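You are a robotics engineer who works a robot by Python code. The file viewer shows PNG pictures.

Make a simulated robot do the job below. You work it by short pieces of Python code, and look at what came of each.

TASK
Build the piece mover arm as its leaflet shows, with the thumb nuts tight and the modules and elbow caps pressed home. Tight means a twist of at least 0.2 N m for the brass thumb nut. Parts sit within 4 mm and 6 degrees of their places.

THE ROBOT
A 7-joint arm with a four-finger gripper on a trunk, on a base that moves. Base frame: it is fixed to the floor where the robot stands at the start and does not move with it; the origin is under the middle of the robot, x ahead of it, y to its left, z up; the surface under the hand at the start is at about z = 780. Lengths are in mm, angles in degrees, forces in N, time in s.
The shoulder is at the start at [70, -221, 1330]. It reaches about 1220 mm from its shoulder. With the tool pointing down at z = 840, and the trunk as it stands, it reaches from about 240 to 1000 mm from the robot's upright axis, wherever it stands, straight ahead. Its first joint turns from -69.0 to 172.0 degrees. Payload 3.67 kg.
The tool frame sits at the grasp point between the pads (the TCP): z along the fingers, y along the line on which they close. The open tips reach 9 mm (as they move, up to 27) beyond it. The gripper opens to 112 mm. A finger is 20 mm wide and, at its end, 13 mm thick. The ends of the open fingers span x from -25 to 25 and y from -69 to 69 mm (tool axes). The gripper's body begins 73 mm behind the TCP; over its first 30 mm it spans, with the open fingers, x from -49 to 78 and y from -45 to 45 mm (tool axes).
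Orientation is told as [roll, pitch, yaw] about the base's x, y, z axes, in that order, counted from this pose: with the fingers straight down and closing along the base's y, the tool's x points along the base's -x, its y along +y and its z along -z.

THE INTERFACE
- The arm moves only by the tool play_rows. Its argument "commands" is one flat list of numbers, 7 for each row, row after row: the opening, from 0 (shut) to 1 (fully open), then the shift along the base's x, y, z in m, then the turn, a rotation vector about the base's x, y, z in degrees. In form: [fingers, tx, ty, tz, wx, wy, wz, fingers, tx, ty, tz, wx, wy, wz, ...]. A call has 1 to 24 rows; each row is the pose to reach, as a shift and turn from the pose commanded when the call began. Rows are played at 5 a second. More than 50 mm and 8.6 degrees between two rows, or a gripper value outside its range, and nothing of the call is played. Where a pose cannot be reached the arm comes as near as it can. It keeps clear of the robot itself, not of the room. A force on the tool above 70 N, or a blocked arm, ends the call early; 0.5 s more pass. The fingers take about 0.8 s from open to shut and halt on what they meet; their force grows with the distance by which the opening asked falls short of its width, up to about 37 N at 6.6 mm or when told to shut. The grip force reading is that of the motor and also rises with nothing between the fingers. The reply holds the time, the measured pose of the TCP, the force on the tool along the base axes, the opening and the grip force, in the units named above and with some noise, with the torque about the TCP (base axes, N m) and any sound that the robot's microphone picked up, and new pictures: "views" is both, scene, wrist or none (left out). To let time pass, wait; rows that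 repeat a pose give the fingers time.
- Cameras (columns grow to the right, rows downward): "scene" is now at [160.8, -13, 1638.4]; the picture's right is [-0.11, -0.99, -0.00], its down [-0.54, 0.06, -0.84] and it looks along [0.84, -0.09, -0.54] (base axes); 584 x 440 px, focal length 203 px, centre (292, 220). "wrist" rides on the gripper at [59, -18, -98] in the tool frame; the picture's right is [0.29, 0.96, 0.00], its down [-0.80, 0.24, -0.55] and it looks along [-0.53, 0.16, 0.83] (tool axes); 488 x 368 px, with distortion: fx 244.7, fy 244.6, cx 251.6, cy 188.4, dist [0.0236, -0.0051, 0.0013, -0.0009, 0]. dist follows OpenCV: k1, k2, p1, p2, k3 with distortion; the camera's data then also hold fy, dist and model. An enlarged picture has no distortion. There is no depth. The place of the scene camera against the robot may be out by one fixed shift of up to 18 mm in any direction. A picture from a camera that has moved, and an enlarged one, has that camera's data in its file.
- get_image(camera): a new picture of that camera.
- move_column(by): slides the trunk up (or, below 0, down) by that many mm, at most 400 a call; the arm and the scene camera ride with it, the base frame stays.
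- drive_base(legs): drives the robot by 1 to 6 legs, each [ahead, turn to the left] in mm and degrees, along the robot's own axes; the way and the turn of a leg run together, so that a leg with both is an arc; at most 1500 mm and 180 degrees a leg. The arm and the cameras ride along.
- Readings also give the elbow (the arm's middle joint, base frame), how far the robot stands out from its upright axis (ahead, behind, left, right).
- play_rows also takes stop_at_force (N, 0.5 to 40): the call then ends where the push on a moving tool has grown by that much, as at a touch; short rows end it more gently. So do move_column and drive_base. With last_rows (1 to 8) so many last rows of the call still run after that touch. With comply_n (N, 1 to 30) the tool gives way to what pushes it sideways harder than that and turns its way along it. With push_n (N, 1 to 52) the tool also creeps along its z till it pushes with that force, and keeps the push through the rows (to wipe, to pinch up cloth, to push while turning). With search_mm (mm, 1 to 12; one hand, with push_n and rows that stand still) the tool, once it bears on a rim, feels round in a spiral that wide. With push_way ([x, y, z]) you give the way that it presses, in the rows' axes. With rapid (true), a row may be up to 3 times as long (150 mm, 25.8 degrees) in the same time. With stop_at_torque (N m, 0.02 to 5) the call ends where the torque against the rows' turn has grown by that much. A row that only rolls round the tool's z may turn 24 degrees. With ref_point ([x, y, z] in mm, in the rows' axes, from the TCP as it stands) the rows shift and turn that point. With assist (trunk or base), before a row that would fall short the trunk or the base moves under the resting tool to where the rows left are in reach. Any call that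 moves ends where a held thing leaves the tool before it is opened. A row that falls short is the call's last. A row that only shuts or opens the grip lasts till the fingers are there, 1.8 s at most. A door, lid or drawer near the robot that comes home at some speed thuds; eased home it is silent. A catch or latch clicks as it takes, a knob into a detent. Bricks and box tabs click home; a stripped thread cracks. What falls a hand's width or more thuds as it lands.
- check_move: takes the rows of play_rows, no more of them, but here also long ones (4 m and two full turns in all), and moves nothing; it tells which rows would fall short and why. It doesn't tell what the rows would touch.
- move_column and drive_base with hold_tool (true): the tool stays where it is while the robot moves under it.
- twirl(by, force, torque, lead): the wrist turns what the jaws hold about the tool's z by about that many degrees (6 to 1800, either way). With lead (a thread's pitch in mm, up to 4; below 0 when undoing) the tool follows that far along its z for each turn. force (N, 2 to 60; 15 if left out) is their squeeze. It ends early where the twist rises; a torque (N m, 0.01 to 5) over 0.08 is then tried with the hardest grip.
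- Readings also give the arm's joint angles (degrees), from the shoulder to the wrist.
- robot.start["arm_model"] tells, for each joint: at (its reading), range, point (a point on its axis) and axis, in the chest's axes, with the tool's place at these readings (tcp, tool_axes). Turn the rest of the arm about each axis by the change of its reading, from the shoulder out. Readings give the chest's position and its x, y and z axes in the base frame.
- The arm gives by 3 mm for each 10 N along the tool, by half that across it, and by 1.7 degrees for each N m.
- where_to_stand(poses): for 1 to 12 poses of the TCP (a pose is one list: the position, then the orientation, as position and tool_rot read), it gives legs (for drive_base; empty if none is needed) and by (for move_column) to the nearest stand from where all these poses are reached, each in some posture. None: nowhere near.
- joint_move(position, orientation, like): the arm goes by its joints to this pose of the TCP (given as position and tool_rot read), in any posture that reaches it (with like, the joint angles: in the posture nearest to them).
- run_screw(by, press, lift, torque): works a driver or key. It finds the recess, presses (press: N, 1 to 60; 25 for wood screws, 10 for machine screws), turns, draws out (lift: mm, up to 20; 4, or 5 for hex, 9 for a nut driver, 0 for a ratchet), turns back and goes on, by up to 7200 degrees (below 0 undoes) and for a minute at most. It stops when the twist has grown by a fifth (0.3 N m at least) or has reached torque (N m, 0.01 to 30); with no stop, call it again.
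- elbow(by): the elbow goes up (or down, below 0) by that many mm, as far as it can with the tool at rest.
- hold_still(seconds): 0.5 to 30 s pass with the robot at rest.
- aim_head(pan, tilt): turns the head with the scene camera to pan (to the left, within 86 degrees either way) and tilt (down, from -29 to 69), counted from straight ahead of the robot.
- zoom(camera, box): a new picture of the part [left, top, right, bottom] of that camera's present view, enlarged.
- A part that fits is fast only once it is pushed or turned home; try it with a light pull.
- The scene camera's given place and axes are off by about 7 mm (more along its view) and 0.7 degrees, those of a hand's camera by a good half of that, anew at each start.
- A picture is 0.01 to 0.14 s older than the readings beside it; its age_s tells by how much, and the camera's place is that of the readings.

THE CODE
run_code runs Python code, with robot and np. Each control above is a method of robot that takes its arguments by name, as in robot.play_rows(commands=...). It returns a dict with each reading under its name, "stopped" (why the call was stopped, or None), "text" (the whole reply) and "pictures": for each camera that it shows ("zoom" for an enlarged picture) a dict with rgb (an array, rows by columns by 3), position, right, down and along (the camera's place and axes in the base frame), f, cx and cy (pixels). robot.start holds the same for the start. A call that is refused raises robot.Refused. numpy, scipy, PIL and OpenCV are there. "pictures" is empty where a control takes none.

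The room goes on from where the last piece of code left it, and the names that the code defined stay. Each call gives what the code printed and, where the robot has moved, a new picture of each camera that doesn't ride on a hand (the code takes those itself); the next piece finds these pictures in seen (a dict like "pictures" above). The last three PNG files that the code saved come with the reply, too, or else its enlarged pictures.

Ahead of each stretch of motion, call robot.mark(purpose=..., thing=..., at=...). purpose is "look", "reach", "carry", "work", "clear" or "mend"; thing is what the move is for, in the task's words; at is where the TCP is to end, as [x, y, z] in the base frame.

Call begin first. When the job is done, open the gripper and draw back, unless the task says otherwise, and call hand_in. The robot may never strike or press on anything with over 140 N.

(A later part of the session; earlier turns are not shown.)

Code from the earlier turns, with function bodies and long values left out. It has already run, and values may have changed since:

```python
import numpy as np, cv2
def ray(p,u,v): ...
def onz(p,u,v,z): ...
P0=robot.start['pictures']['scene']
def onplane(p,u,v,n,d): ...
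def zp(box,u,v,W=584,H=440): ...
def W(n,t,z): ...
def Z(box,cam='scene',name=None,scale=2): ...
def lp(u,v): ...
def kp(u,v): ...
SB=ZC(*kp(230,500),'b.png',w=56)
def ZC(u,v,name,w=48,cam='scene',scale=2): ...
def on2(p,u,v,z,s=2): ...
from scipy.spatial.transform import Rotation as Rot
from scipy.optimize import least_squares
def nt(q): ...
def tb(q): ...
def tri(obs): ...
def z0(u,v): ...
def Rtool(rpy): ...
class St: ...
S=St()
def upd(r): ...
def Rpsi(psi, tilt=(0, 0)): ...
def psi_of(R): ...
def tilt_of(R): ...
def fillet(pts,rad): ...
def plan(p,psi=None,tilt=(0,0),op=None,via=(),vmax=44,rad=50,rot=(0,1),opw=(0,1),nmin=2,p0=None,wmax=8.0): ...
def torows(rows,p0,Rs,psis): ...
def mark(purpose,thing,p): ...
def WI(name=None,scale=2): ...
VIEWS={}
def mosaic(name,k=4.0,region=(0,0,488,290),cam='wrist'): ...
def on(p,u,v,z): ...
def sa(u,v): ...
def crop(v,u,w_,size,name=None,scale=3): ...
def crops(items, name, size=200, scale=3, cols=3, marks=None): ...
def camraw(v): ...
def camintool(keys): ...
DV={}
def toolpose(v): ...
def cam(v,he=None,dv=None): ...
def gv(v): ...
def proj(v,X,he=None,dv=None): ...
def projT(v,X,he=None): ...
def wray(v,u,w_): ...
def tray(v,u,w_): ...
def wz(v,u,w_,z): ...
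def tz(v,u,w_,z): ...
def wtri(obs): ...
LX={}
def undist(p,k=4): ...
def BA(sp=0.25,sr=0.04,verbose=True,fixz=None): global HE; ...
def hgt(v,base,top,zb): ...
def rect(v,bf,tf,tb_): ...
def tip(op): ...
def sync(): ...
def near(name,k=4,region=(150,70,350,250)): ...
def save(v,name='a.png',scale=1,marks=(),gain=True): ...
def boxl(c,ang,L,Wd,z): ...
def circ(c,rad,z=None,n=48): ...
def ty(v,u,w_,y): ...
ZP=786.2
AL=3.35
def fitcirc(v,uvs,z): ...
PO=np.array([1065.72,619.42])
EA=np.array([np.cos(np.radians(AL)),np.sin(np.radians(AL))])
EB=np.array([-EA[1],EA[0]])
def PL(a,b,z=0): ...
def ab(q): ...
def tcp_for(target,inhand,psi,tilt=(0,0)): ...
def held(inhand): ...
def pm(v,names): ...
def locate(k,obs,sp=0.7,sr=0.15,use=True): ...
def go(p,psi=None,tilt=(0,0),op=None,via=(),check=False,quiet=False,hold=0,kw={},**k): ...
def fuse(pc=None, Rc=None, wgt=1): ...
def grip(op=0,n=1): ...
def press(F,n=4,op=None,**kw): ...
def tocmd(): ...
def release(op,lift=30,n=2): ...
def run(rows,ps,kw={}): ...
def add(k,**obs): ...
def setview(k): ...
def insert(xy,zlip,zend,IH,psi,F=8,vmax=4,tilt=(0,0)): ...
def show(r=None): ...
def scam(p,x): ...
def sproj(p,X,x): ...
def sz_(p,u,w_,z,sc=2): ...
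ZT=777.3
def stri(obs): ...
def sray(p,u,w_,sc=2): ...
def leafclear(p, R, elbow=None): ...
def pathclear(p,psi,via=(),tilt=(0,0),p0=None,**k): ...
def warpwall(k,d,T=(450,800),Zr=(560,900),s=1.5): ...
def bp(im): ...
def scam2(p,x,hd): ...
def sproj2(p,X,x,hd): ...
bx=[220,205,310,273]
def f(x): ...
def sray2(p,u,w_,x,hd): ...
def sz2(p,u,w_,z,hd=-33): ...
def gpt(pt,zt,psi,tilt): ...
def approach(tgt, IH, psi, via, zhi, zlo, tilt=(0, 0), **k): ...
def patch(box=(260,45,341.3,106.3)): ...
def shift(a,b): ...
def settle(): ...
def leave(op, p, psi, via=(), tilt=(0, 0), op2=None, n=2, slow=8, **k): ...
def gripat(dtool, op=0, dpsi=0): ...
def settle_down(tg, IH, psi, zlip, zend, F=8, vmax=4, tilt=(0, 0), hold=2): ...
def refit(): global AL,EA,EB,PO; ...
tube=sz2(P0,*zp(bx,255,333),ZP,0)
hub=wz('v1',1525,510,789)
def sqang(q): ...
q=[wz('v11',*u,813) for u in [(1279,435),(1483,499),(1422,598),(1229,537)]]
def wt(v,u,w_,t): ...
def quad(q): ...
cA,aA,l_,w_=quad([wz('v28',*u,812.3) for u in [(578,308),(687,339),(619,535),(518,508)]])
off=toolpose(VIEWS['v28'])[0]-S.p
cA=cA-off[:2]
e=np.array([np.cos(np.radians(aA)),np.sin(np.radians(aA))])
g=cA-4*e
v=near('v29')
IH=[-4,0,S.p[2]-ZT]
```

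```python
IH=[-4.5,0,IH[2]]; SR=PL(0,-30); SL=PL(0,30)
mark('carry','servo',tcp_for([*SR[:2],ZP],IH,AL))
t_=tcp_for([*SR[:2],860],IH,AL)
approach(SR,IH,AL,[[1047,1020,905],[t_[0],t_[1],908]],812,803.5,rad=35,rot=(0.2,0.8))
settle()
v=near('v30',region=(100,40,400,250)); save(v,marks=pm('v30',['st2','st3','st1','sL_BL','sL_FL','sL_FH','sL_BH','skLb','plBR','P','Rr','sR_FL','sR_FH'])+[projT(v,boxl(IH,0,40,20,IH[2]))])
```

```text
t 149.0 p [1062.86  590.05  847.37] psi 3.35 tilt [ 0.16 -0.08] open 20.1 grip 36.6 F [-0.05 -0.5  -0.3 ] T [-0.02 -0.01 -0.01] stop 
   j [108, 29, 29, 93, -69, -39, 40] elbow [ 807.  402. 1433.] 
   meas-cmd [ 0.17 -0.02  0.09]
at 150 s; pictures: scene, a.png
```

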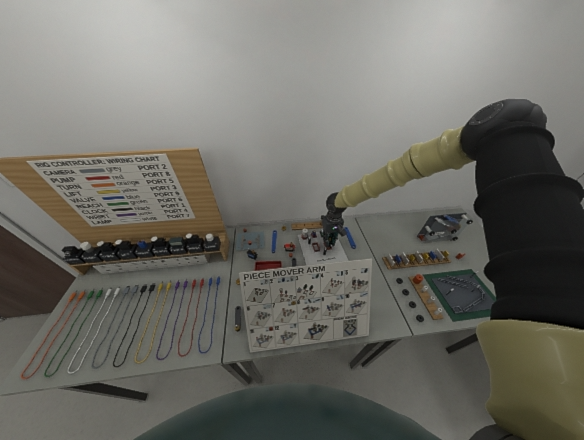

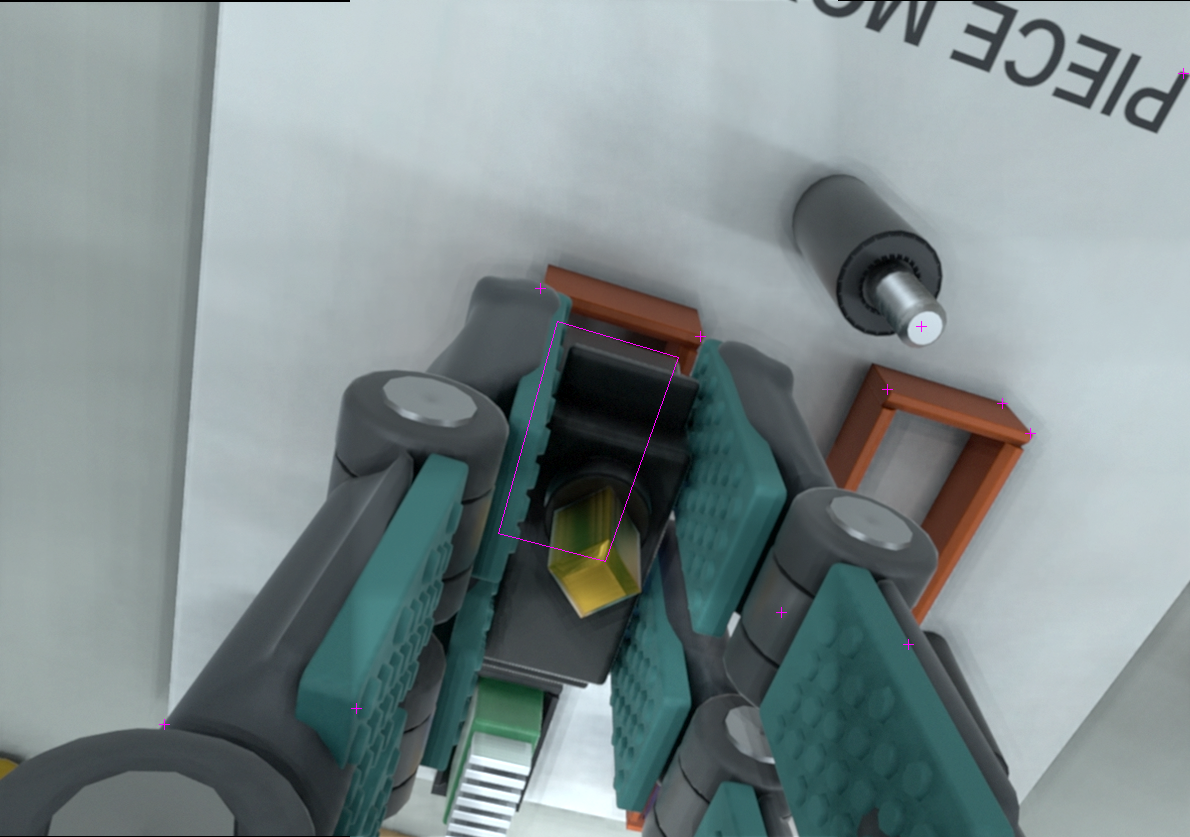

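```python
locate('v30',[('st3',925,328),('sL_FL',890,391),('sL_FH',1033,434),('skLb',1004,401),('sRb_FL',549,264),('sRb',697,309),('P',1186,73)])
print(held(IH),SR)
r=settle_down(SR,IH,AL,802,ZP-3,F=8,vmax=3.5,hold=1)
```

```text
dv [-0.03 -0.63  0.57 -0.01 -0.14 -0.  ] res [[0.6, -1.3], [0.4, -1.9], [-0.3, -0.6], [1.3, 2.1], [-3.8, 1.0], [-0.2, 0.3], [0.1, 1.2]] p [1062.72  589.88  847.81] psi 3.41 tilt [ 0.2  -0.21]
[1067.37  590.3   804.04] [1067.19  590.34    0.  ]
t 151.2 p [1062.94  591.01  841.92] psi 3.88 tilt [-0.29 -0.07] open 20.1 grip 36.5 F [-2.15  2.21  1.4 ] T [ 0.05  0.09 -0.05] stop stopped in row 6: the force on the tool changed by as much as was asked; th
   j [108, 29, 29, 93, -69, -39, 39] elbow [ 810.  404. 1429.] 
   meas-cmd [ 0.24  0.95 14.94]
   held at [1067.48  591.1   798.14]
at 151 s; pictures: scene
```

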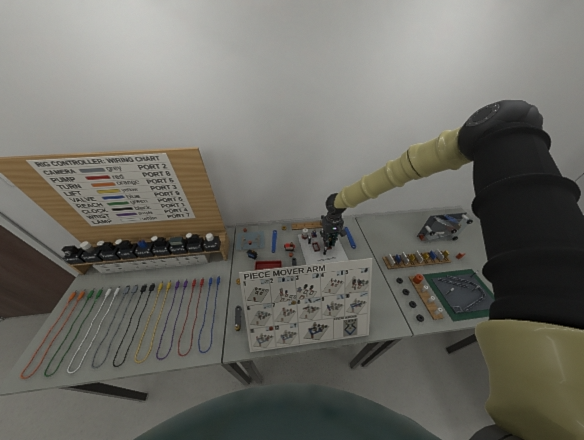

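```python
def push(F,d=(0,0,0),n=6,**kw):
    o=S.cop/112.; dd=tb(np.array(d,float))/1000
    r=upd(robot.play_rows(commands=[float(x) for x in [o,*dd,0,0,0]*n],push_n=F,**kw)); fuse(); show(); print('   held at',held(IH)); return r
r=push(10,(-0.35,0.35,0),n=6)
```

```text
t 152.6 p [1062.5   590.47  830.36] psi 3.84 tilt [-0.4 -0. ] open 20.1 grip 37.4 F [-1.13  0.14  9.4 ] T [-0.07  0.03  0.01] stop 
   j [106, 28, 28, 92, -69, -38, 39] elbow [ 813.  410. 1425.] {'mean force': [0.25, 1.57, 2.48]}
   held at [1067.    590.47  786.58]
at 153 s; pictures: scene
```

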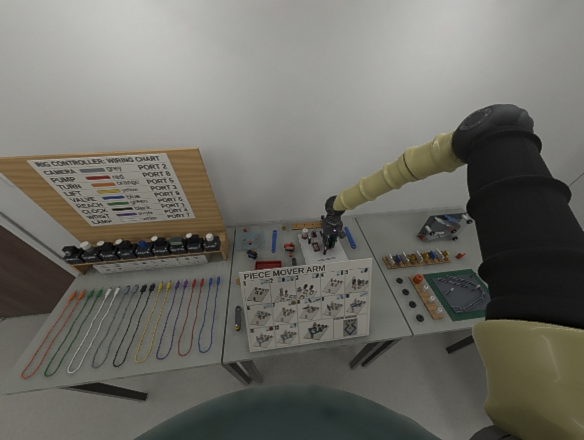

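```python
mark('reach','second servo',[1056,955.2,821.5])
leave(31,[1056,955.2,868],58,via=[[*S.p[:2],905],[1056,945,905]],rad=40,op2=35,rot=(0.2,0.85),slow=6)
v=near('v31',region=(100,40,400,250)); save(v,marks=[proj(v,boxl([1058.2,958.6],58,40,20,812.3))])
```

```text
t 156.7 p [1055.95  954.16  866.74] psi 57.85 tilt [0.01 0.44] open 35.2 grip 0.1 F [-0.62  0.45 -0.2 ] T [-0.01 -0.02 -0.03] stop 
   j [101, 4, 45, 85, -70, -48, 9] elbow [ 883.  629. 1400.] 
   meas-cmd [-0.05 -1.04 -1.26]
at 157 s; pictures: scene, a.png
```

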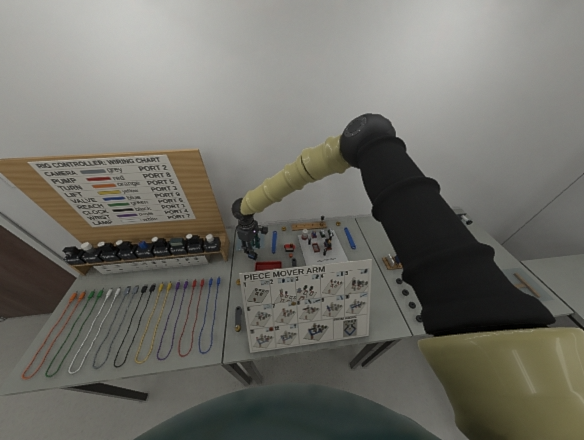

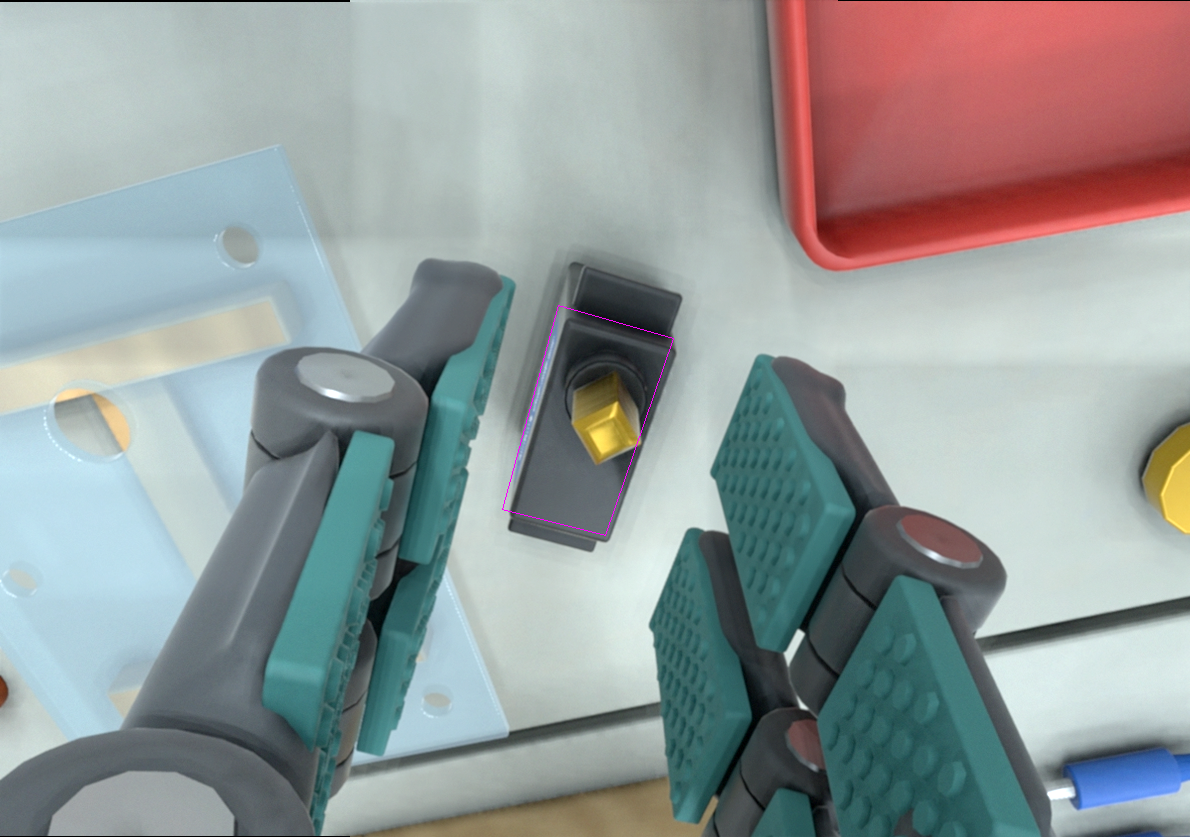

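```python
cA,aA,l_,w_=quad([wz('v31',*u,812.3) for u in [(567,316),(677,349),(609,543),(508,515)]]); print(cA,aA,l_,w_)
cA=cA-(toolpose(VIEWS['v31'])[0]-S.p)[:2]
e=np.array([np.cos(np.radians(aA)),np.sin(np.radians(aA))]); g=cA-4*e
go([*g,821.5],aA,op=33,via=[[*g,850]],vmax=22,hold=1)
grip(0)
v=near('v32'); IH=[-4,0,S.p[2]-ZT]
save(v,'b.png',marks=[projT(v,boxl(IH,0,40,20,IH[2])),projT(v,boxl(IH,0,40,20,IH[2]-35))])
mark('carry','second servo',tcp_for([*SL[:2],ZP],IH,AL))
t_=tcp_for([*SL[:2],860],IH,AL)
approach(SL,IH,AL,[[*g,905],[t_[0],t_[1],908]],813,804.5,rad=35,rot=(0.2,0.75))
settle()
v=near('v33',region=(100,40,400,250)); save(v,marks=pm('v33',['st2','st3','st1','sR_BL','sR_FL','sL_FH','skLb','P','Rr','sR_FH','sRb','sRb_FL'])+[projT(v,boxl(IH,0,40,20,IH[2]))])
```

```text
[1057.75  960.41] 57.521816616028964 39.68877111466508 19.70411842072772
t 158.0 p [1055.32  957.23  821.19] psi 57.50 tilt [-0.01  0.  ] open 32.7 grip 0.1 F [-0.39 -0.12 -0.2 ] T [ 0.02 -0.01 -0.02] stop 
   j [98, 2, 43, 82, -72, -46, 10] elbow [ 885.  643. 1366.] 
   meas-cmd [-0.92 -0.57 -1.02]
t 158.8 p [1055.22  957.07  820.98] psi 57.48 tilt [-0.01 -0.  ] open 19.7 grip 37.1 F [0.31 0.07 0.9 ] T [-0.01  0.   -0.01] stop 
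   j [98, 2, 43, 82, -72, -46, 10] elbow [ 885.  643. 1366.] {'mean force': [-0.18, -0.3, 0.18]}
   meas-est [-0.4  -0.61 -0.87]
t 162.9 p [1060.11  650.92  847.88] psi 3.55 tilt [0.13 0.3 ] open 19.7 grip 36.6 F [ 0.36 -0.02 -0.7 ] T [ 0.02 -0.01 -0.01] stop 
   j [108, 24, 29, 94, -68, -38, 44] elbow [ 829.  447. 1438.] 
   meas-cmd [ 0.61  0.93 -0.29]
at 163 s; pictures: scene, b.png, a.png
```

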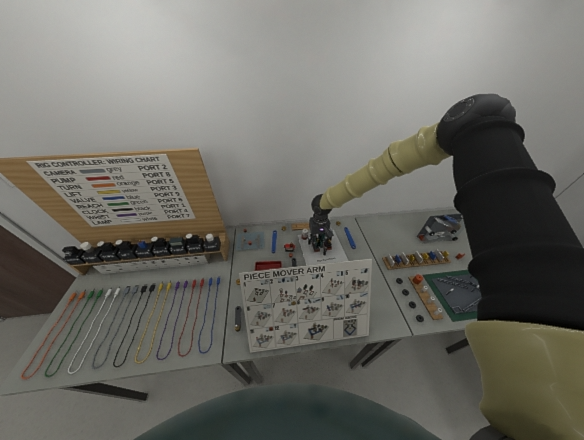

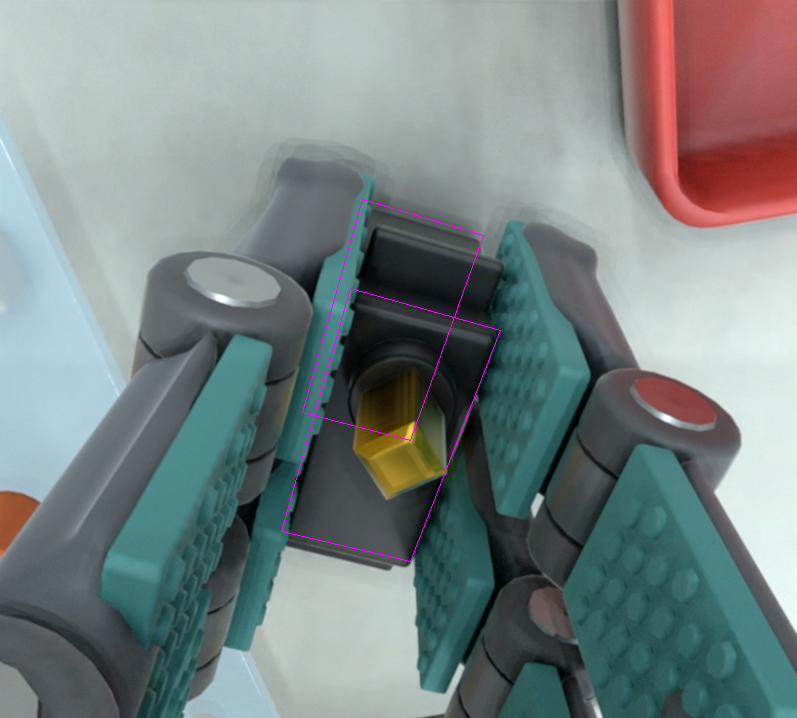

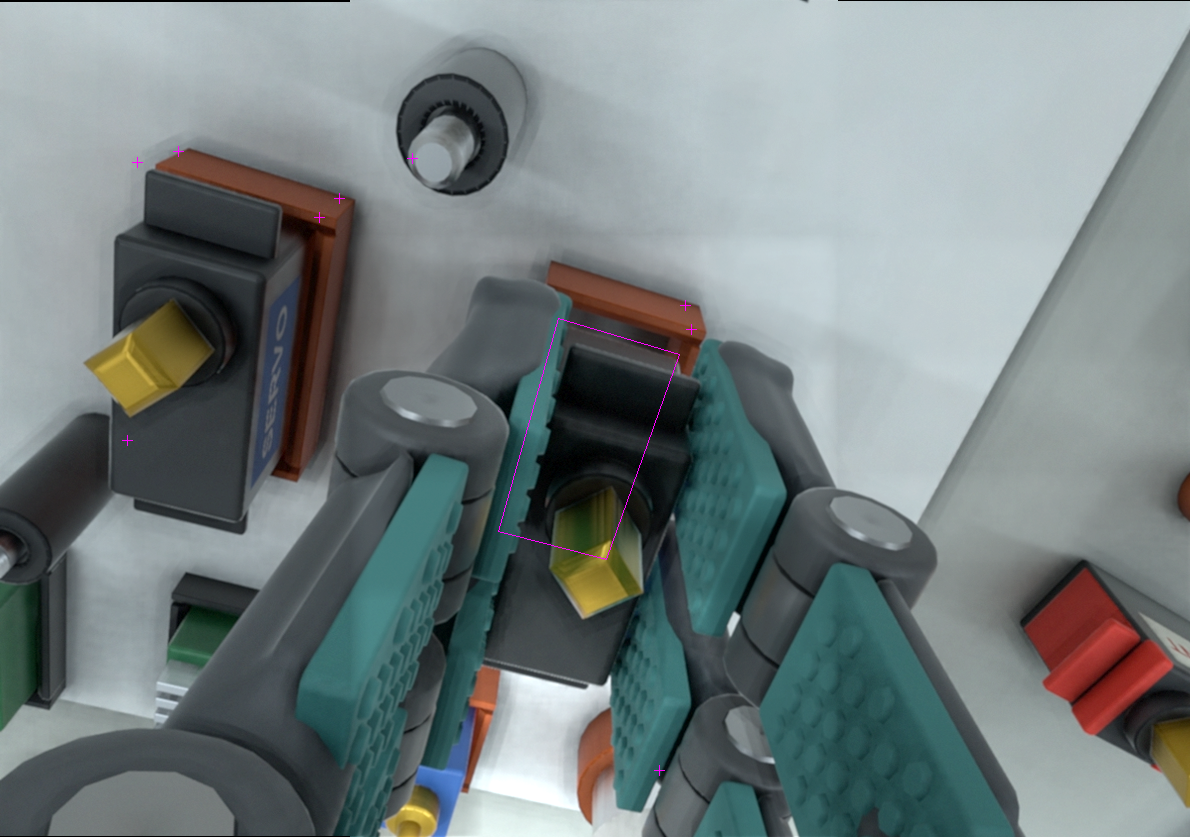

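```python
print(toolpose(VIEWS['v33'])[0],S.p,nt(S.r['position']))
locate('v33',[('st3',432,161),('sR_FH',334,219),('sRb',355,200),('sRb_FL',189,148),('sR_FL',155,166),('sL_FH',707,333),('skLb',701,306),('m1b_FL',186,573)],sp=1.2)
IH=[-4.6,0,IH[2]]; print(held(IH),SL)
r=settle_down(SL,IH,AL,802,ZP-3,F=9,vmax=3.5,hold=2)
```

```text
[1059.74  651.8   847.77] [1059.92  650.61  847.97] [1060.45  649.9   848.  ]
dv [ 0.56 -2.17 -0.35 -0.11 -0.17 -0.01] res [[1.1, 0.1], [0.9, 0.1], [-1.4, -0.4], [3.6, 4.1], [-1.8, -2.4], [-0.2, -1.7], [-1.4, 0.5], [-1.0, 1.0]] p [1060.3   649.63  847.42] psi 3.59 tilt [0.08 0.13]
[1064.79  649.97  803.73] [1063.49  650.23    0.  ]
t 165.6 p [1059.13  650.83  829.85] psi 3.45 tilt [0.04 0.02] open 19.7 grip 36.3 F [ 2.44 -3.09  5.3 ] T [-0.02  0.03 -0.04] stop 
   j [106, 23, 29, 93, -68, -37, 45] elbow [ 834.  454. 1432.] 
   meas-cmd [0.24 0.88 2.97]
   held at [1063.71  651.14  786.17]
at 166 s; pictures: scene
```

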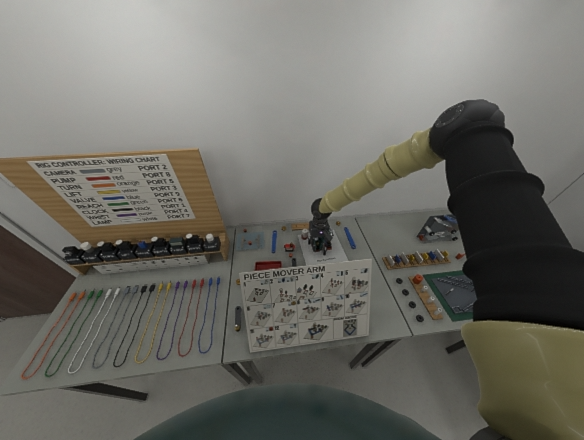

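```python
crops([('v11',1608,553),('v11',1742,843),('v11',1711,710),('v11',1532,803),('v28',535,638),('v28',43,519),('v31',238,245),('v31',436,702),('v31',20,580),('v31',90,421)],'a.png',size=120,scale=3,cols=5)
```

```text
at 166 s; pictures: a.png
```

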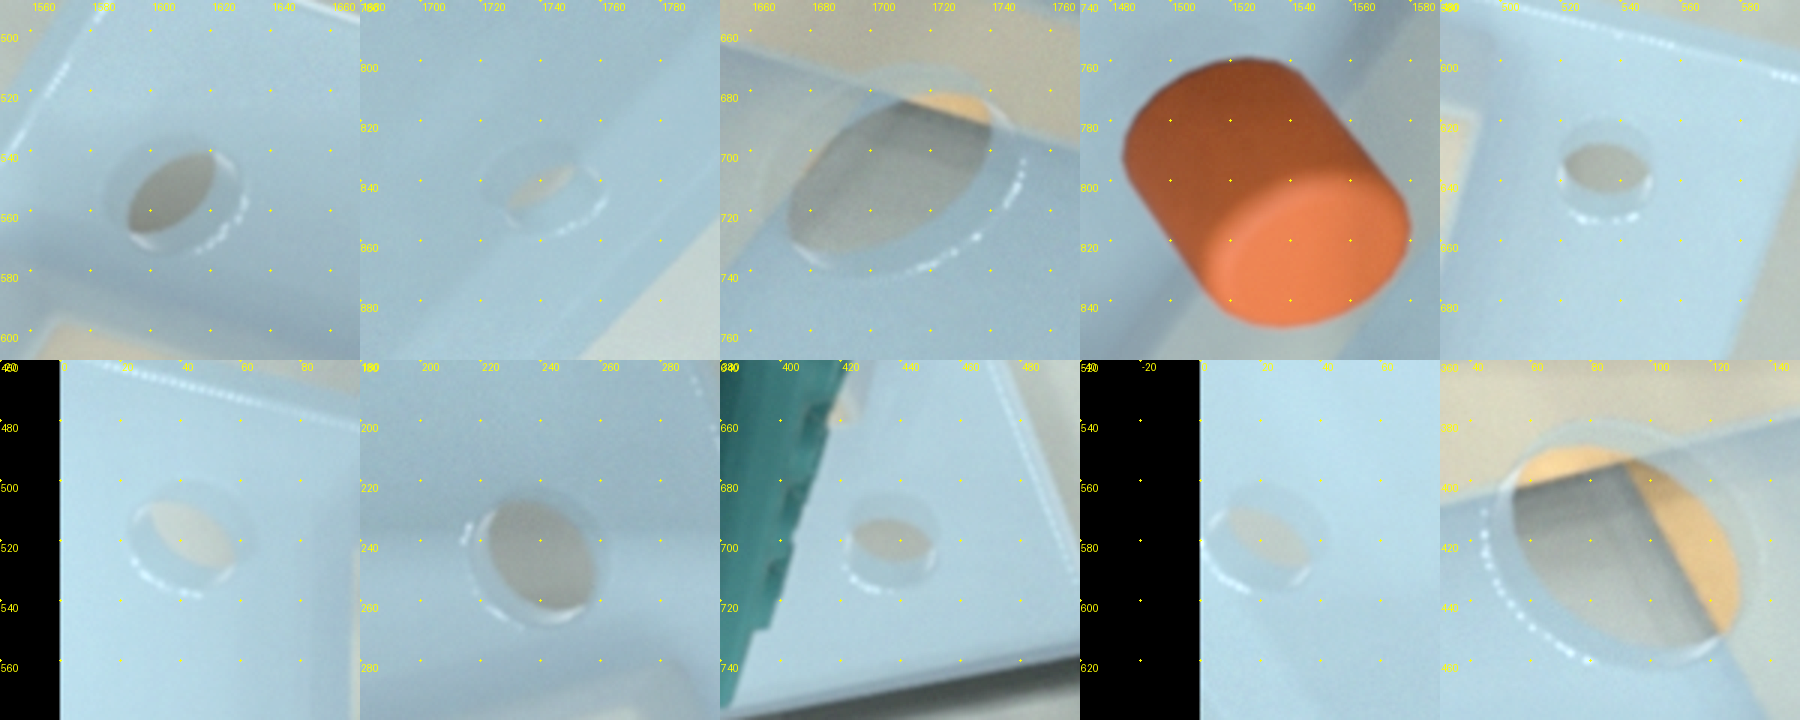

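```python
add('v11',h1=(1607.5,554),h3=(1740,842),knob=(1546,823),shA=(1336,548),nutL=(718,348),cc1=(1590,470))
add('v28',h1=(535,636),h2=(44,518),shA=(619,425),cc1=(608,601),shB=(131,378))
add('v31',h2=(240,245),h1=(437,700),h3=(23,579),shB=(607,435),cc1=(508,736))
add('v1',knob=(1860,1011))
BA(0.8,0.12,verbose=False); refit()
print({k:LX[k] for k in ('h1','h2','h3','knob','shA','shB','cc1')},[DV[k] for k in ('v11','v28','v31')])
zh=LX['h1'][2]
bl,br=wz('v11',1707,708,zh),wz('v31',92,422,zh)
mid=(LX['h1']+LX['h2'])[:2]/2; eb=(LX['h2']-LX['h1'])[:2]; print('pitch',np.linalg.norm(eb)); eb/=np.linalg.norm(eb); ea=np.array([eb[1],-eb[0]])
print('plate a-axis angle',np.degrees(np.arctan2(ea[1],ea[0])))
for k,q in dict(h3=LX['h3'],knob=LX['knob'],bl=bl,br=br,cc1=LX['cc1']).items(): print(k,np.round([(q[:2]-mid)@ea+34,(q[:2]-mid)@eb],1))
print('knob r',fitcirc('v11',[(1580,815),(1538,848),(1512,828),(1551,797)],LX['knob'][2]),'hole r',fitcirc('v31',[(224,230),(252,263),(259,245),(235,226)],zh))
```

```text
HE [ 5.48  0.44 -9.43  0.1   0.06  0.04] sd [0.39 0.29 0.6  0.09 0.11 0.07] fing [24.21  5.33 -0.22] {'v2': (56.2, 25.8), 'v1': (79.6, 21.1), 'v0': (112.1, 9.0)} rms 0.41
[1065.34  620.4 ] 3.489810152918794 0.26 {'st1': array([34.03, 54.74]), 'st2': array([ 33.78, -54.9 ]), 'st3': array([-43.79,   0.23])} 786.5954435420233 800.1903402092755
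{'h1': array([1113.97, 1025.53,  790.69]), 'h2': array([1110.34,  916.21,  790.87]), 'h3': array([1189.23,  968.29,  790.83]), 'knob': array([1126.36,  970.08,  806.56]), 'shA': array([1039.99, 1025.42,  834.86]), 'shB': array([1051.88,  951.35,  833.41]), 'cc1': array([1100.24, 1039.79,  791.34])} [array([ 0.18,  0.11, -0.03,  0.02, -0.  , -0.02]), array([-0.55, -0.07,  0.07,  0.02, -0.  , -0.04]), array([-0.32, -0.09, -0.63, -0.05,  0.04,  0.05])]
pitch 109.38250668788663
plate a-axis angle 178.0993801474966
h3 [-43.1   0. ]
knob [19.8  0.3]
bl [ -9.8 -29.8]
br [-9.5 30. ]
cc1 [ 48.2 -68.5]
knob r (array([1126.44,  970.05]), np.float64(7.190876000935223), np.float64(0.0036170704017042254)) hole r (array([1110.53,  916.33]), np.float64(3.4910866589200586), np.float64(0.06003888203567076))
at 166 s; pictures: none, as the robot has not moved
```

```python
S.p=S.pm.copy(); kn=LX['knob']; g=np.array([kn[0],kn[1],822])
mark('reach','clear plate',g)
leave(30,g,-1.9,via=[[*S.p[:2],905],[g[0],g[1]-5,900]],rad=40,op2=28,rot=(0.2,0.85),slow=10)
v=near('v34',region=(60,40,440,250)); save(v,marks=pm('v34',['h1','h2','h3','knob','cc1'])+[projT(v,circ([0,0],7,S.p[2]-806.5))])
```

```text
t 169.4 p [1126.01  969.13  822.91] psi -1.66 tilt [-0.09  0.03] open 28.7 grip 0.1 F [-0.15 -0.33  5.1 ] T [ 0.1  -0.01 -0.01] stop 
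   j [97, -4, 39, 69, -58, -47, 56] elbow [ 889.  693. 1355.] 
   meas-cmd [-0.35 -0.95  0.91]
at 169 s; pictures: scene, a.png
```

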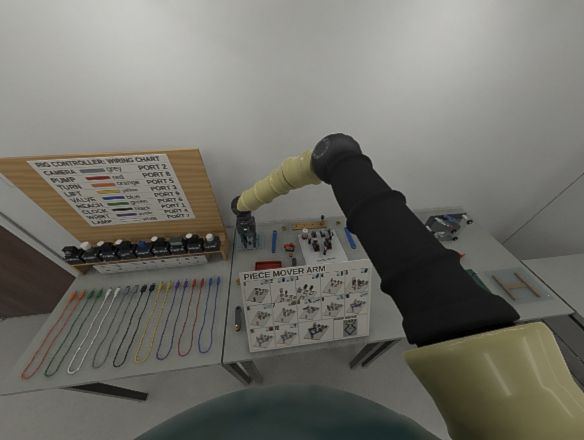

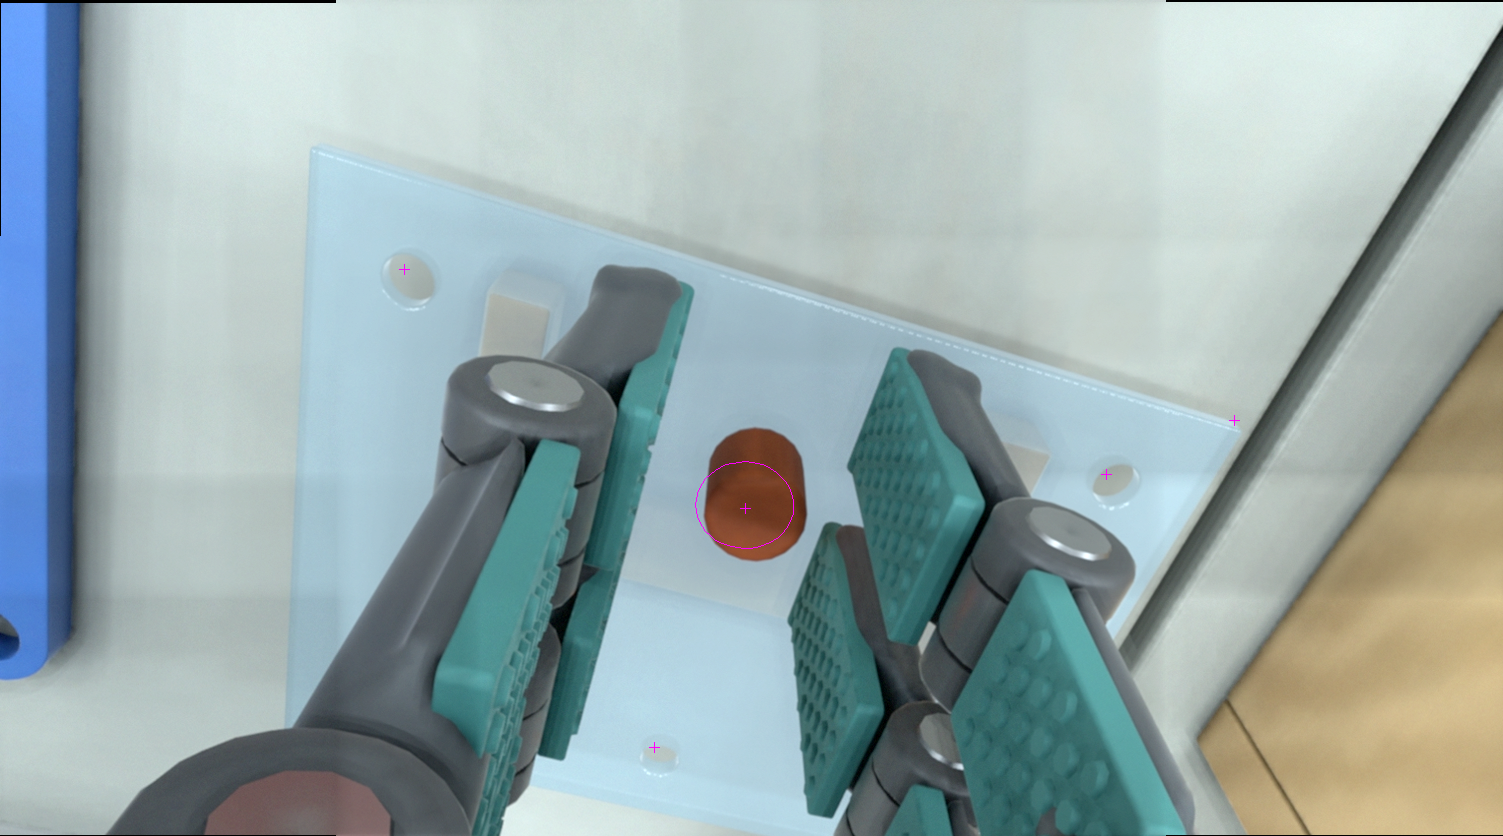

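```python
HP={'h1':(34,-54.75),'h2':(34,54.75),'h3':(-43.7,0)}
def platefit(k,obs,z0=31):
    # pose of the clear plate (mid plane) in the tool frame: x,y,z of the knob's axis, yaw, tilts
    def X(x,pts):
        P=np.array([[a-20,-b,0] for a,b in pts],float); return x[:3]+Rot.from_rotvec(x[3:],degrees=True).apply(P)
    f=lambda x: np.r_[(projT(k,X(x,[HP[n] for n in obs]))-np.array(list(obs.values()))).ravel(),x[3:5]/0.5]
    s=least_squares(f,[0,0,z0,0,0,0]); print('plate in hand',s.x,s.fun.round(1)); return s.x
x=platefit('v34',dict(h1=(1113,480),h2=(409,276),h3=(659,754)))
print(fitcirc('v34',[(705,515),(806,515),(755,561)],LX['knob'][2]))
for z in (13,15,17): print(z,tz('v34',755.5,516,z))
```

```text
plate in hand [-0.61  1.59 31.34 -0.05  0.14  0.11] [ 0.  -0.1  0.1  0.1 -0.2  0.1 -0.1  0.3]
(array([1127.46,  971.8 ]), np.float64(7.28672862246777), np.float64(1.6834267313470264e-10))
13 [ 0.55  1.44 13.  ]
15 [-0.52  1.75 15.  ]
17 [-1.58  2.06 17.  ]
at 169 s; pictures: none, as the robot has not moved
```

```python
gripat([-0.6,1.6,-2.8])
mark('carry','clear plate',PL(20,0,857))
go(S.p+[0,0,25],S.psi,vmax=9,hold=1)
v=near('v35',region=(60,40,440,250)); save(v,marks=[projT(v,np.array([[14,54.75,32.6]]))[0],projT(v,np.array([[14,-54.75,32.6]]))[0],projT(v,np.array([[-63.7,0,32.6]]))[0]])
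```

```text
t 170.4 p [1126.93  971.04  824.92] psi -1.72 tilt [-0.06  0.07] open 10.6 grip 37.3 F [ 0.09  0.05 -0.1 ] T [ 0.01 -0.    0.  ] stop 
   j [97, -4, 39, 68, -57, -48, 55] elbow [ 885.  695. 1356.] {'mean force': [0.02, 0.1, 0.29]}
t 171.8 p [1126.98  971.01  849.6 ] psi -1.71 tilt [-0.04  0.05] open 10.6 grip 36.6 F [ 0.   0.  -0.6] T [-0.01 -0.01  0.01] stop 
   j [99, -3, 40, 70, -57, -48, 56] elbow [ 882.  687. 1372.] 
   meas-cmd [ 0.17 -0.09 -1.09]
at 172 s; pictures: scene, a.png
```

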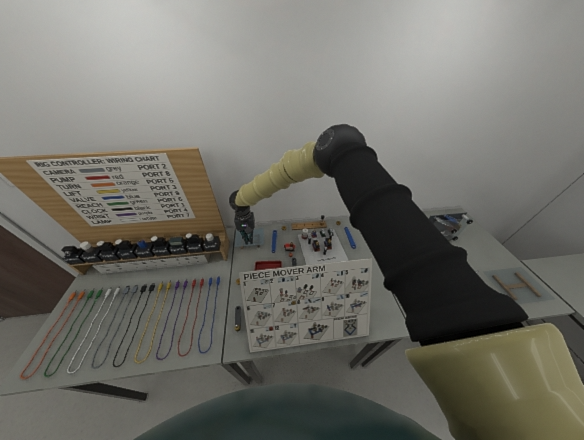

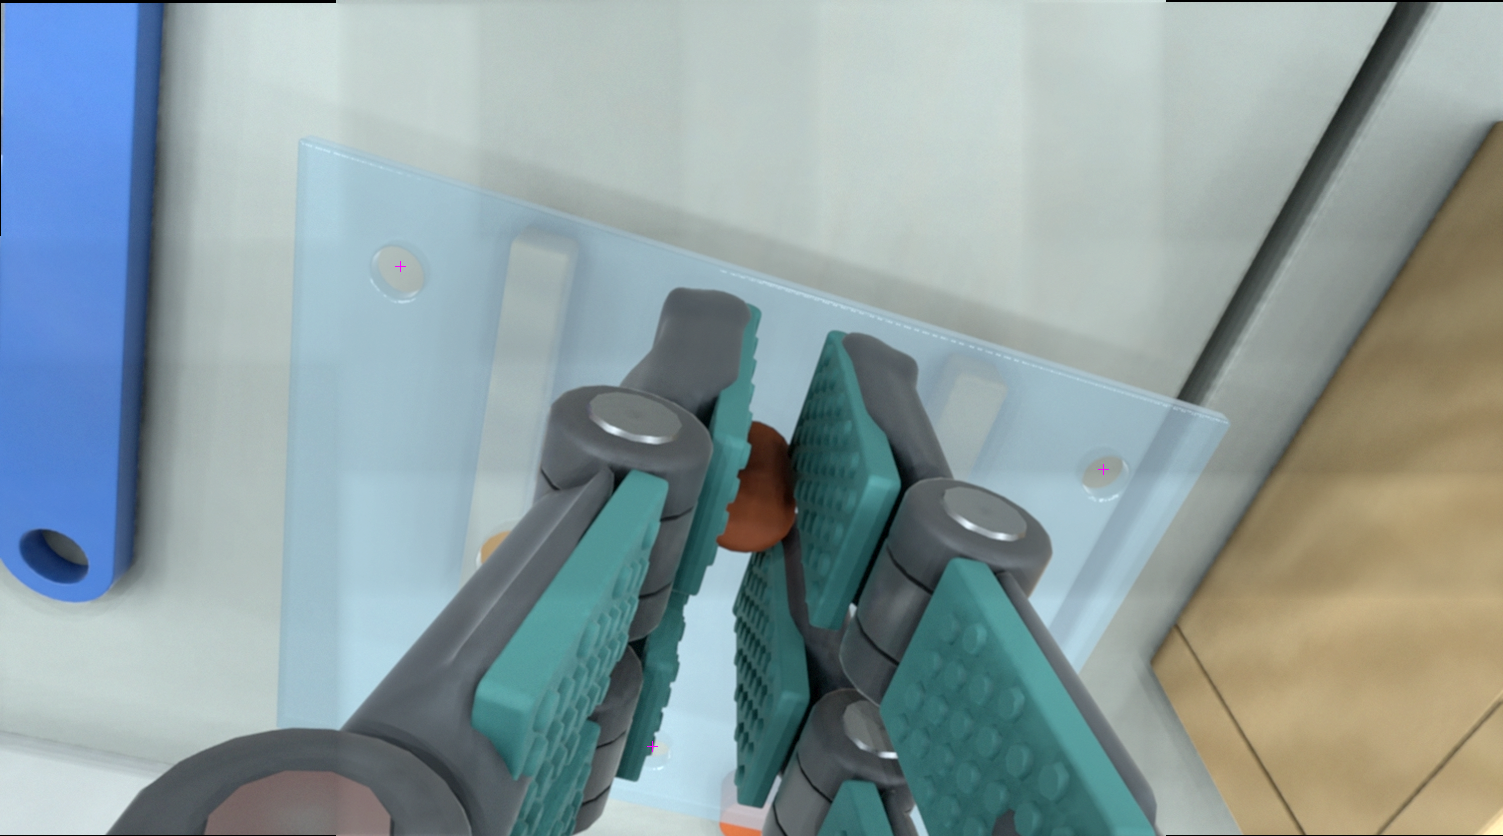

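```python
x=platefit('v35',dict(h1=(1104,472),h2=(400,270.5),h3=(654,749)))
IH=[x[0],x[1],x[2]+2]; PSI=AL+180+x[5]; KN=PL(20,0)
t_=tcp_for([*KN[:2],870],IH,PSI)
via=[[1126,960,905],[t_[0],t_[1],912]]
go(t_,PSI,via=via,rad=30,rot=(0.2,0.93),check=True)
```

```text
plate in hand [-0.32  0.12 32.24 -0.08  0.02 -0.15] [ 0.2 -0.2  0.1  0.2 -0.4 -0.  -0.2  0. ]
28 every row is in reach
at 172 s; pictures: scene
```

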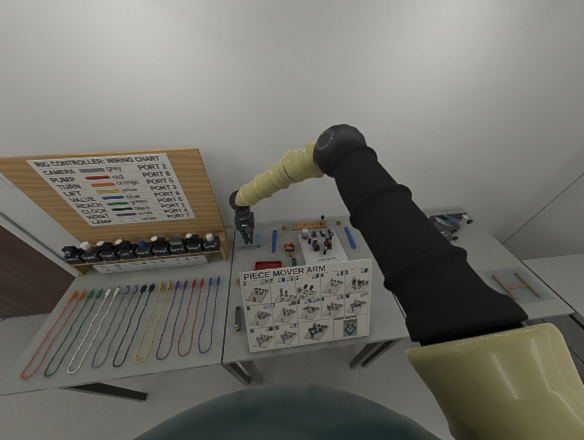

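```python
approach(KN,IH,PSI,via,853,845.5,rad=30,rot=(0.17,0.93),wmax=8.3)
settle()
v=near('v36',region=(60,40,440,250)); save(v,marks=pm('v36',['st1','st2','st3','vsb_FL','m1b_FL','plBL','plBR','m1_BL','m2_BL','vs_BH']))
```

```text
t 178.7 p [1085.72  620.81  878.15] psi -176.79 tilt [ 0.07 -0.04] open 10.6 grip 36.7 F [ 0.48  0.75 -0.1 ] T [-0.03 -0.02 -0.01] stop 
   j [99, 36, 50, 91, -82, -55, -136] elbow [ 788.  352. 1372.] 
   meas-cmd [ 0.1  -0.95 -1.59]
at 179 s; pictures: scene, a.png
```

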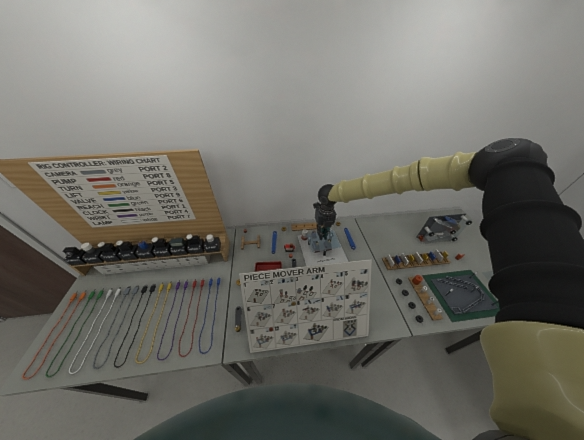

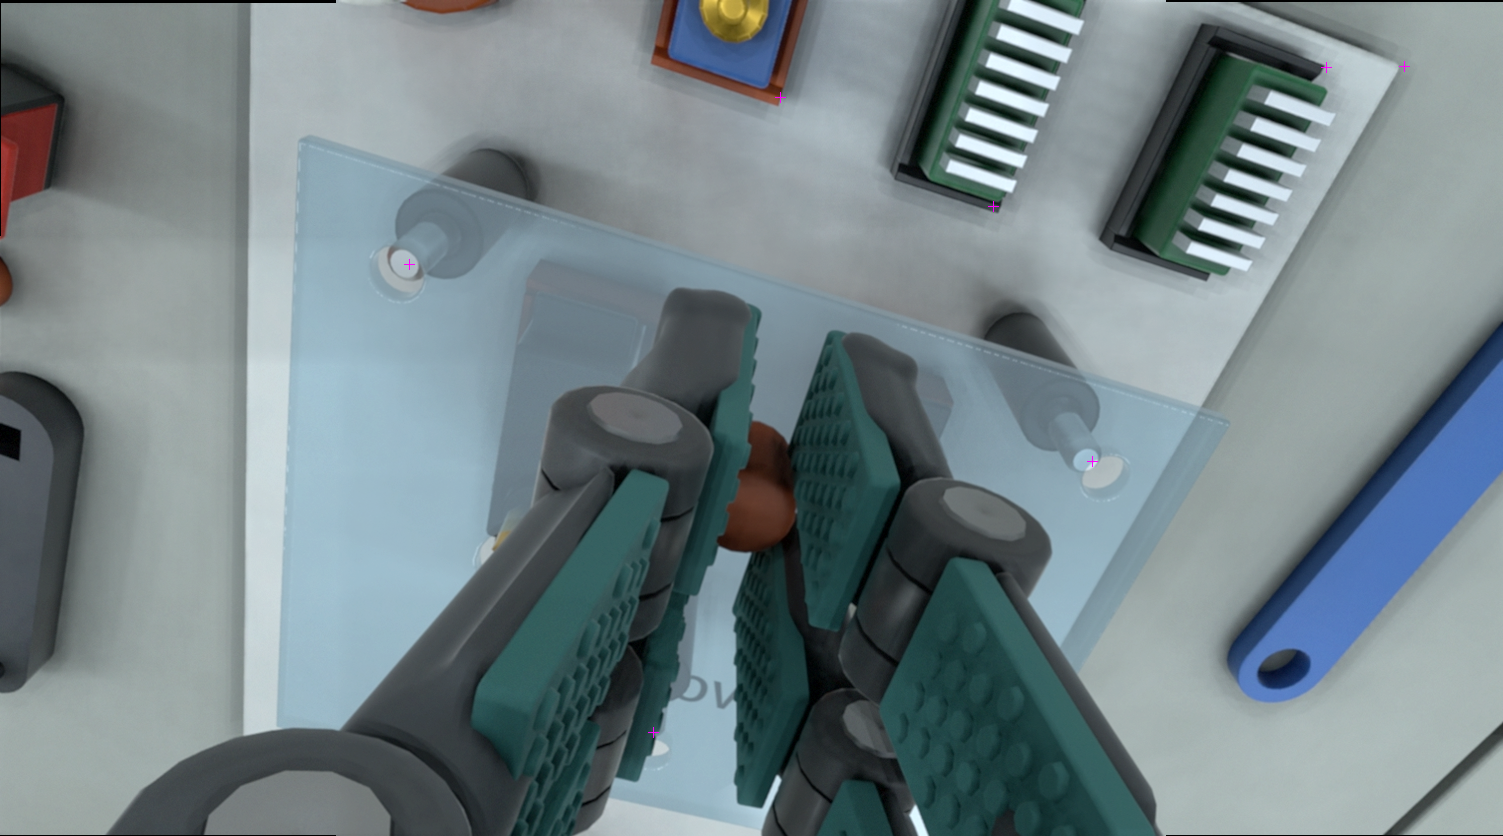

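```python
add('v36',st1=(404,263),st2=(1086,460),m2_BL=(1324,67),plBR=(1399,66),lk2b=(1283,667))
BA(0.8,0.12,verbose=False); refit(); est=S.p.copy(); setview('v36'); print(DV['v36'],est,S.p,psi_of(S.R),tilt_of(S.R))
for z in (37,38,39,40):
    a_,b_=tz('v36',404,263,z),tz('v36',1086,460,z); print(z,a_,b_,np.linalg.norm(a_-b_))
print('holes',tz('v36',400,270.5,x[2]),tz('v36',1104,472,x[2]))
print('held',held(IH),PL(20,0))
```

```text
HE [ 5.48  0.54 -9.45  0.14  0.06  0.05] sd [0.35 0.25 0.56 0.08 0.09 0.07] fing [24.21  5.33 -0.23] {'v2': (56.2, 25.8), 'v1': (79.6, 21.1), 'v0': (112.1, 9.0)} rms 0.41
[1065.32  620.48] 3.4786107298469866 0.27 {'st1': array([34.06, 54.73]), 'st2': array([ 33.79, -54.79]), 'st3': array([-43.76,   0.23])} 786.6397748258591 800.2385403341088
[ 0.11 -0.73  0.09  0.02 -0.01  0.02] [1085.72  621.16  878.71] [1086.29  620.86  878.18] -176.7440232574586 [ 0.05 -0.09]
37 [ 13.1  -55.48  37.  ] [13.12 53.5  37.  ] 108.98668621954755
38 [ 12.74 -55.75  38.  ] [12.77 53.99 38.  ] 109.7417028103178
39 [ 12.39 -56.02  39.  ] [12.41 54.48 39.  ] 110.49671940108807
40 [ 12.03 -56.28  40.  ] [12.05 54.97 40.  ] 111.25173599185831
holes [ 13.59 -54.66  32.24] [13.75 54.86 32.24]
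held [1086.03  620.75  843.94] [1085.28  621.69    0.  ]
at 179 s; pictures: none, as the robot has not moved
```

```python
IH=[0,0,34.2]; tg=held(IH)+S.R@np.array([-0.91,-0.98,0]); PSI=psi_of(S.R)+360; print(tg,PSI)
r=settle_down(tg,IH,PSI,842.2,820.5,F=6,vmax=3,hold=2)
v=near('v37',region=(60,40,440,250)); save(v,marks=pm('v37',['st1','st2','st3']))
```

```text
[1085.38  621.82  843.98] 183.2559767425414
t 182.1 p [1083.25  622.36  857.97] psi -176.75 tilt [ 0.05 -0.12] open 10.6 grip 36.9 F [ 1.7 -0.5  0.1] T [-0.01 -0.01  0.03] stop stopped in row 11: the force on the tool changed by as much as was asked; t
   j [98, 36, 49, 90, -82, -53, -136] elbow [ 799.  361. 1365.] 
   meas-cmd [-2.13  0.54  3.27]
   held at [1083.32  622.39  823.77]
at 182 s; pictures: scene, a.png
```

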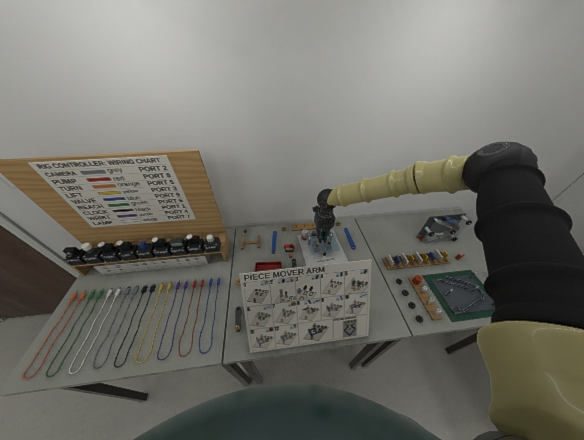

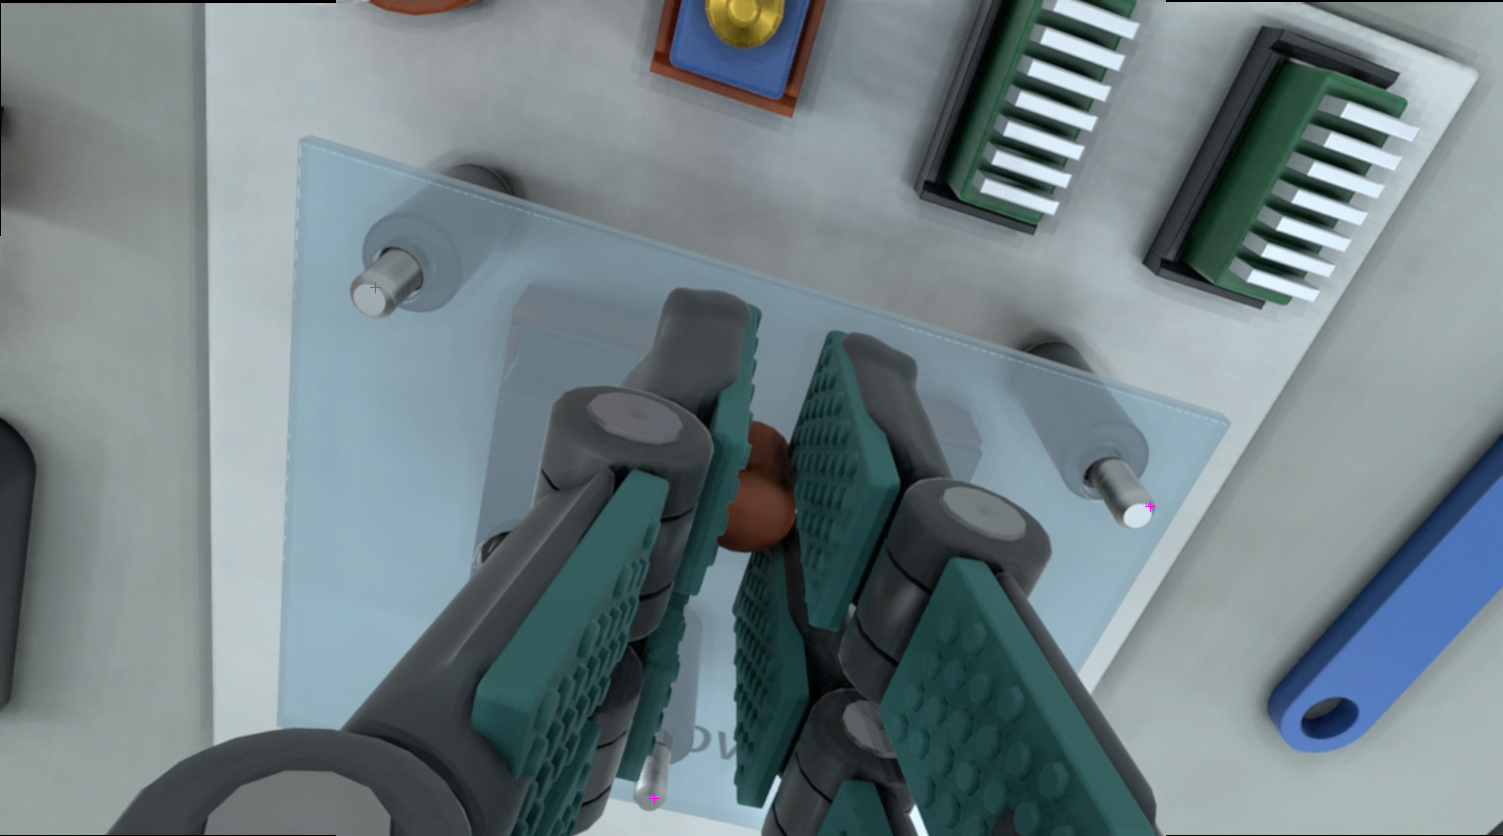

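```python
print('nutR',[wz(k,*u,785.6) for k,u in [('v17',(156,629)),('v21',(171,611)),('v22',(161,608)),('v23',(148,645))]],'nutM',LX['nutM'],wz('v24',1148,616,785.6),wz('v26',967,538,785.6),'nutL',wz('v11',718,348,785.6))
for z in (27,29): print('finger tip outline',z,[tz('v34',*u,z)[:2] for u in [(598,268),(640,267),(692,288),(908,351),(975,375),(981,395)]],VIEWS['v34']['open'])
crops([('v11',722,346),('v17',163,615),('v8',915,548)],'a.png',size=170,scale=3)
```

```text
nutR [array([1216.56,  489.3 ,  785.6 ]), array([1216.95,  489.04,  785.6 ]), array([1217.59,  488.07,  785.6 ]), array([1217.85,  488.01,  785.6 ])] nutM [1219.81  791.54  786.78] [1221.23  792.96  785.6 ] [1220.68  794.84  785.6 ] nutL [ 933.14 1017.42  785.6 ]
finger tip outline 27 [array([ 23.54, -27.65]), array([ 25.3 , -22.24]), array([ 24.58, -14.82]), array([24.79, 16.67]), array([24.24, 27.17]), array([21.69, 29.23])] 28.7
finger tip outline 29 [array([ 22.92, -27.8 ]), array([ 24.71, -22.32]), array([ 23.99, -14.78]), array([24.2 , 17.17]), array([23.64, 27.83]), array([21.05, 29.92])] 28.7
at 182 s; pictures: a.png
```

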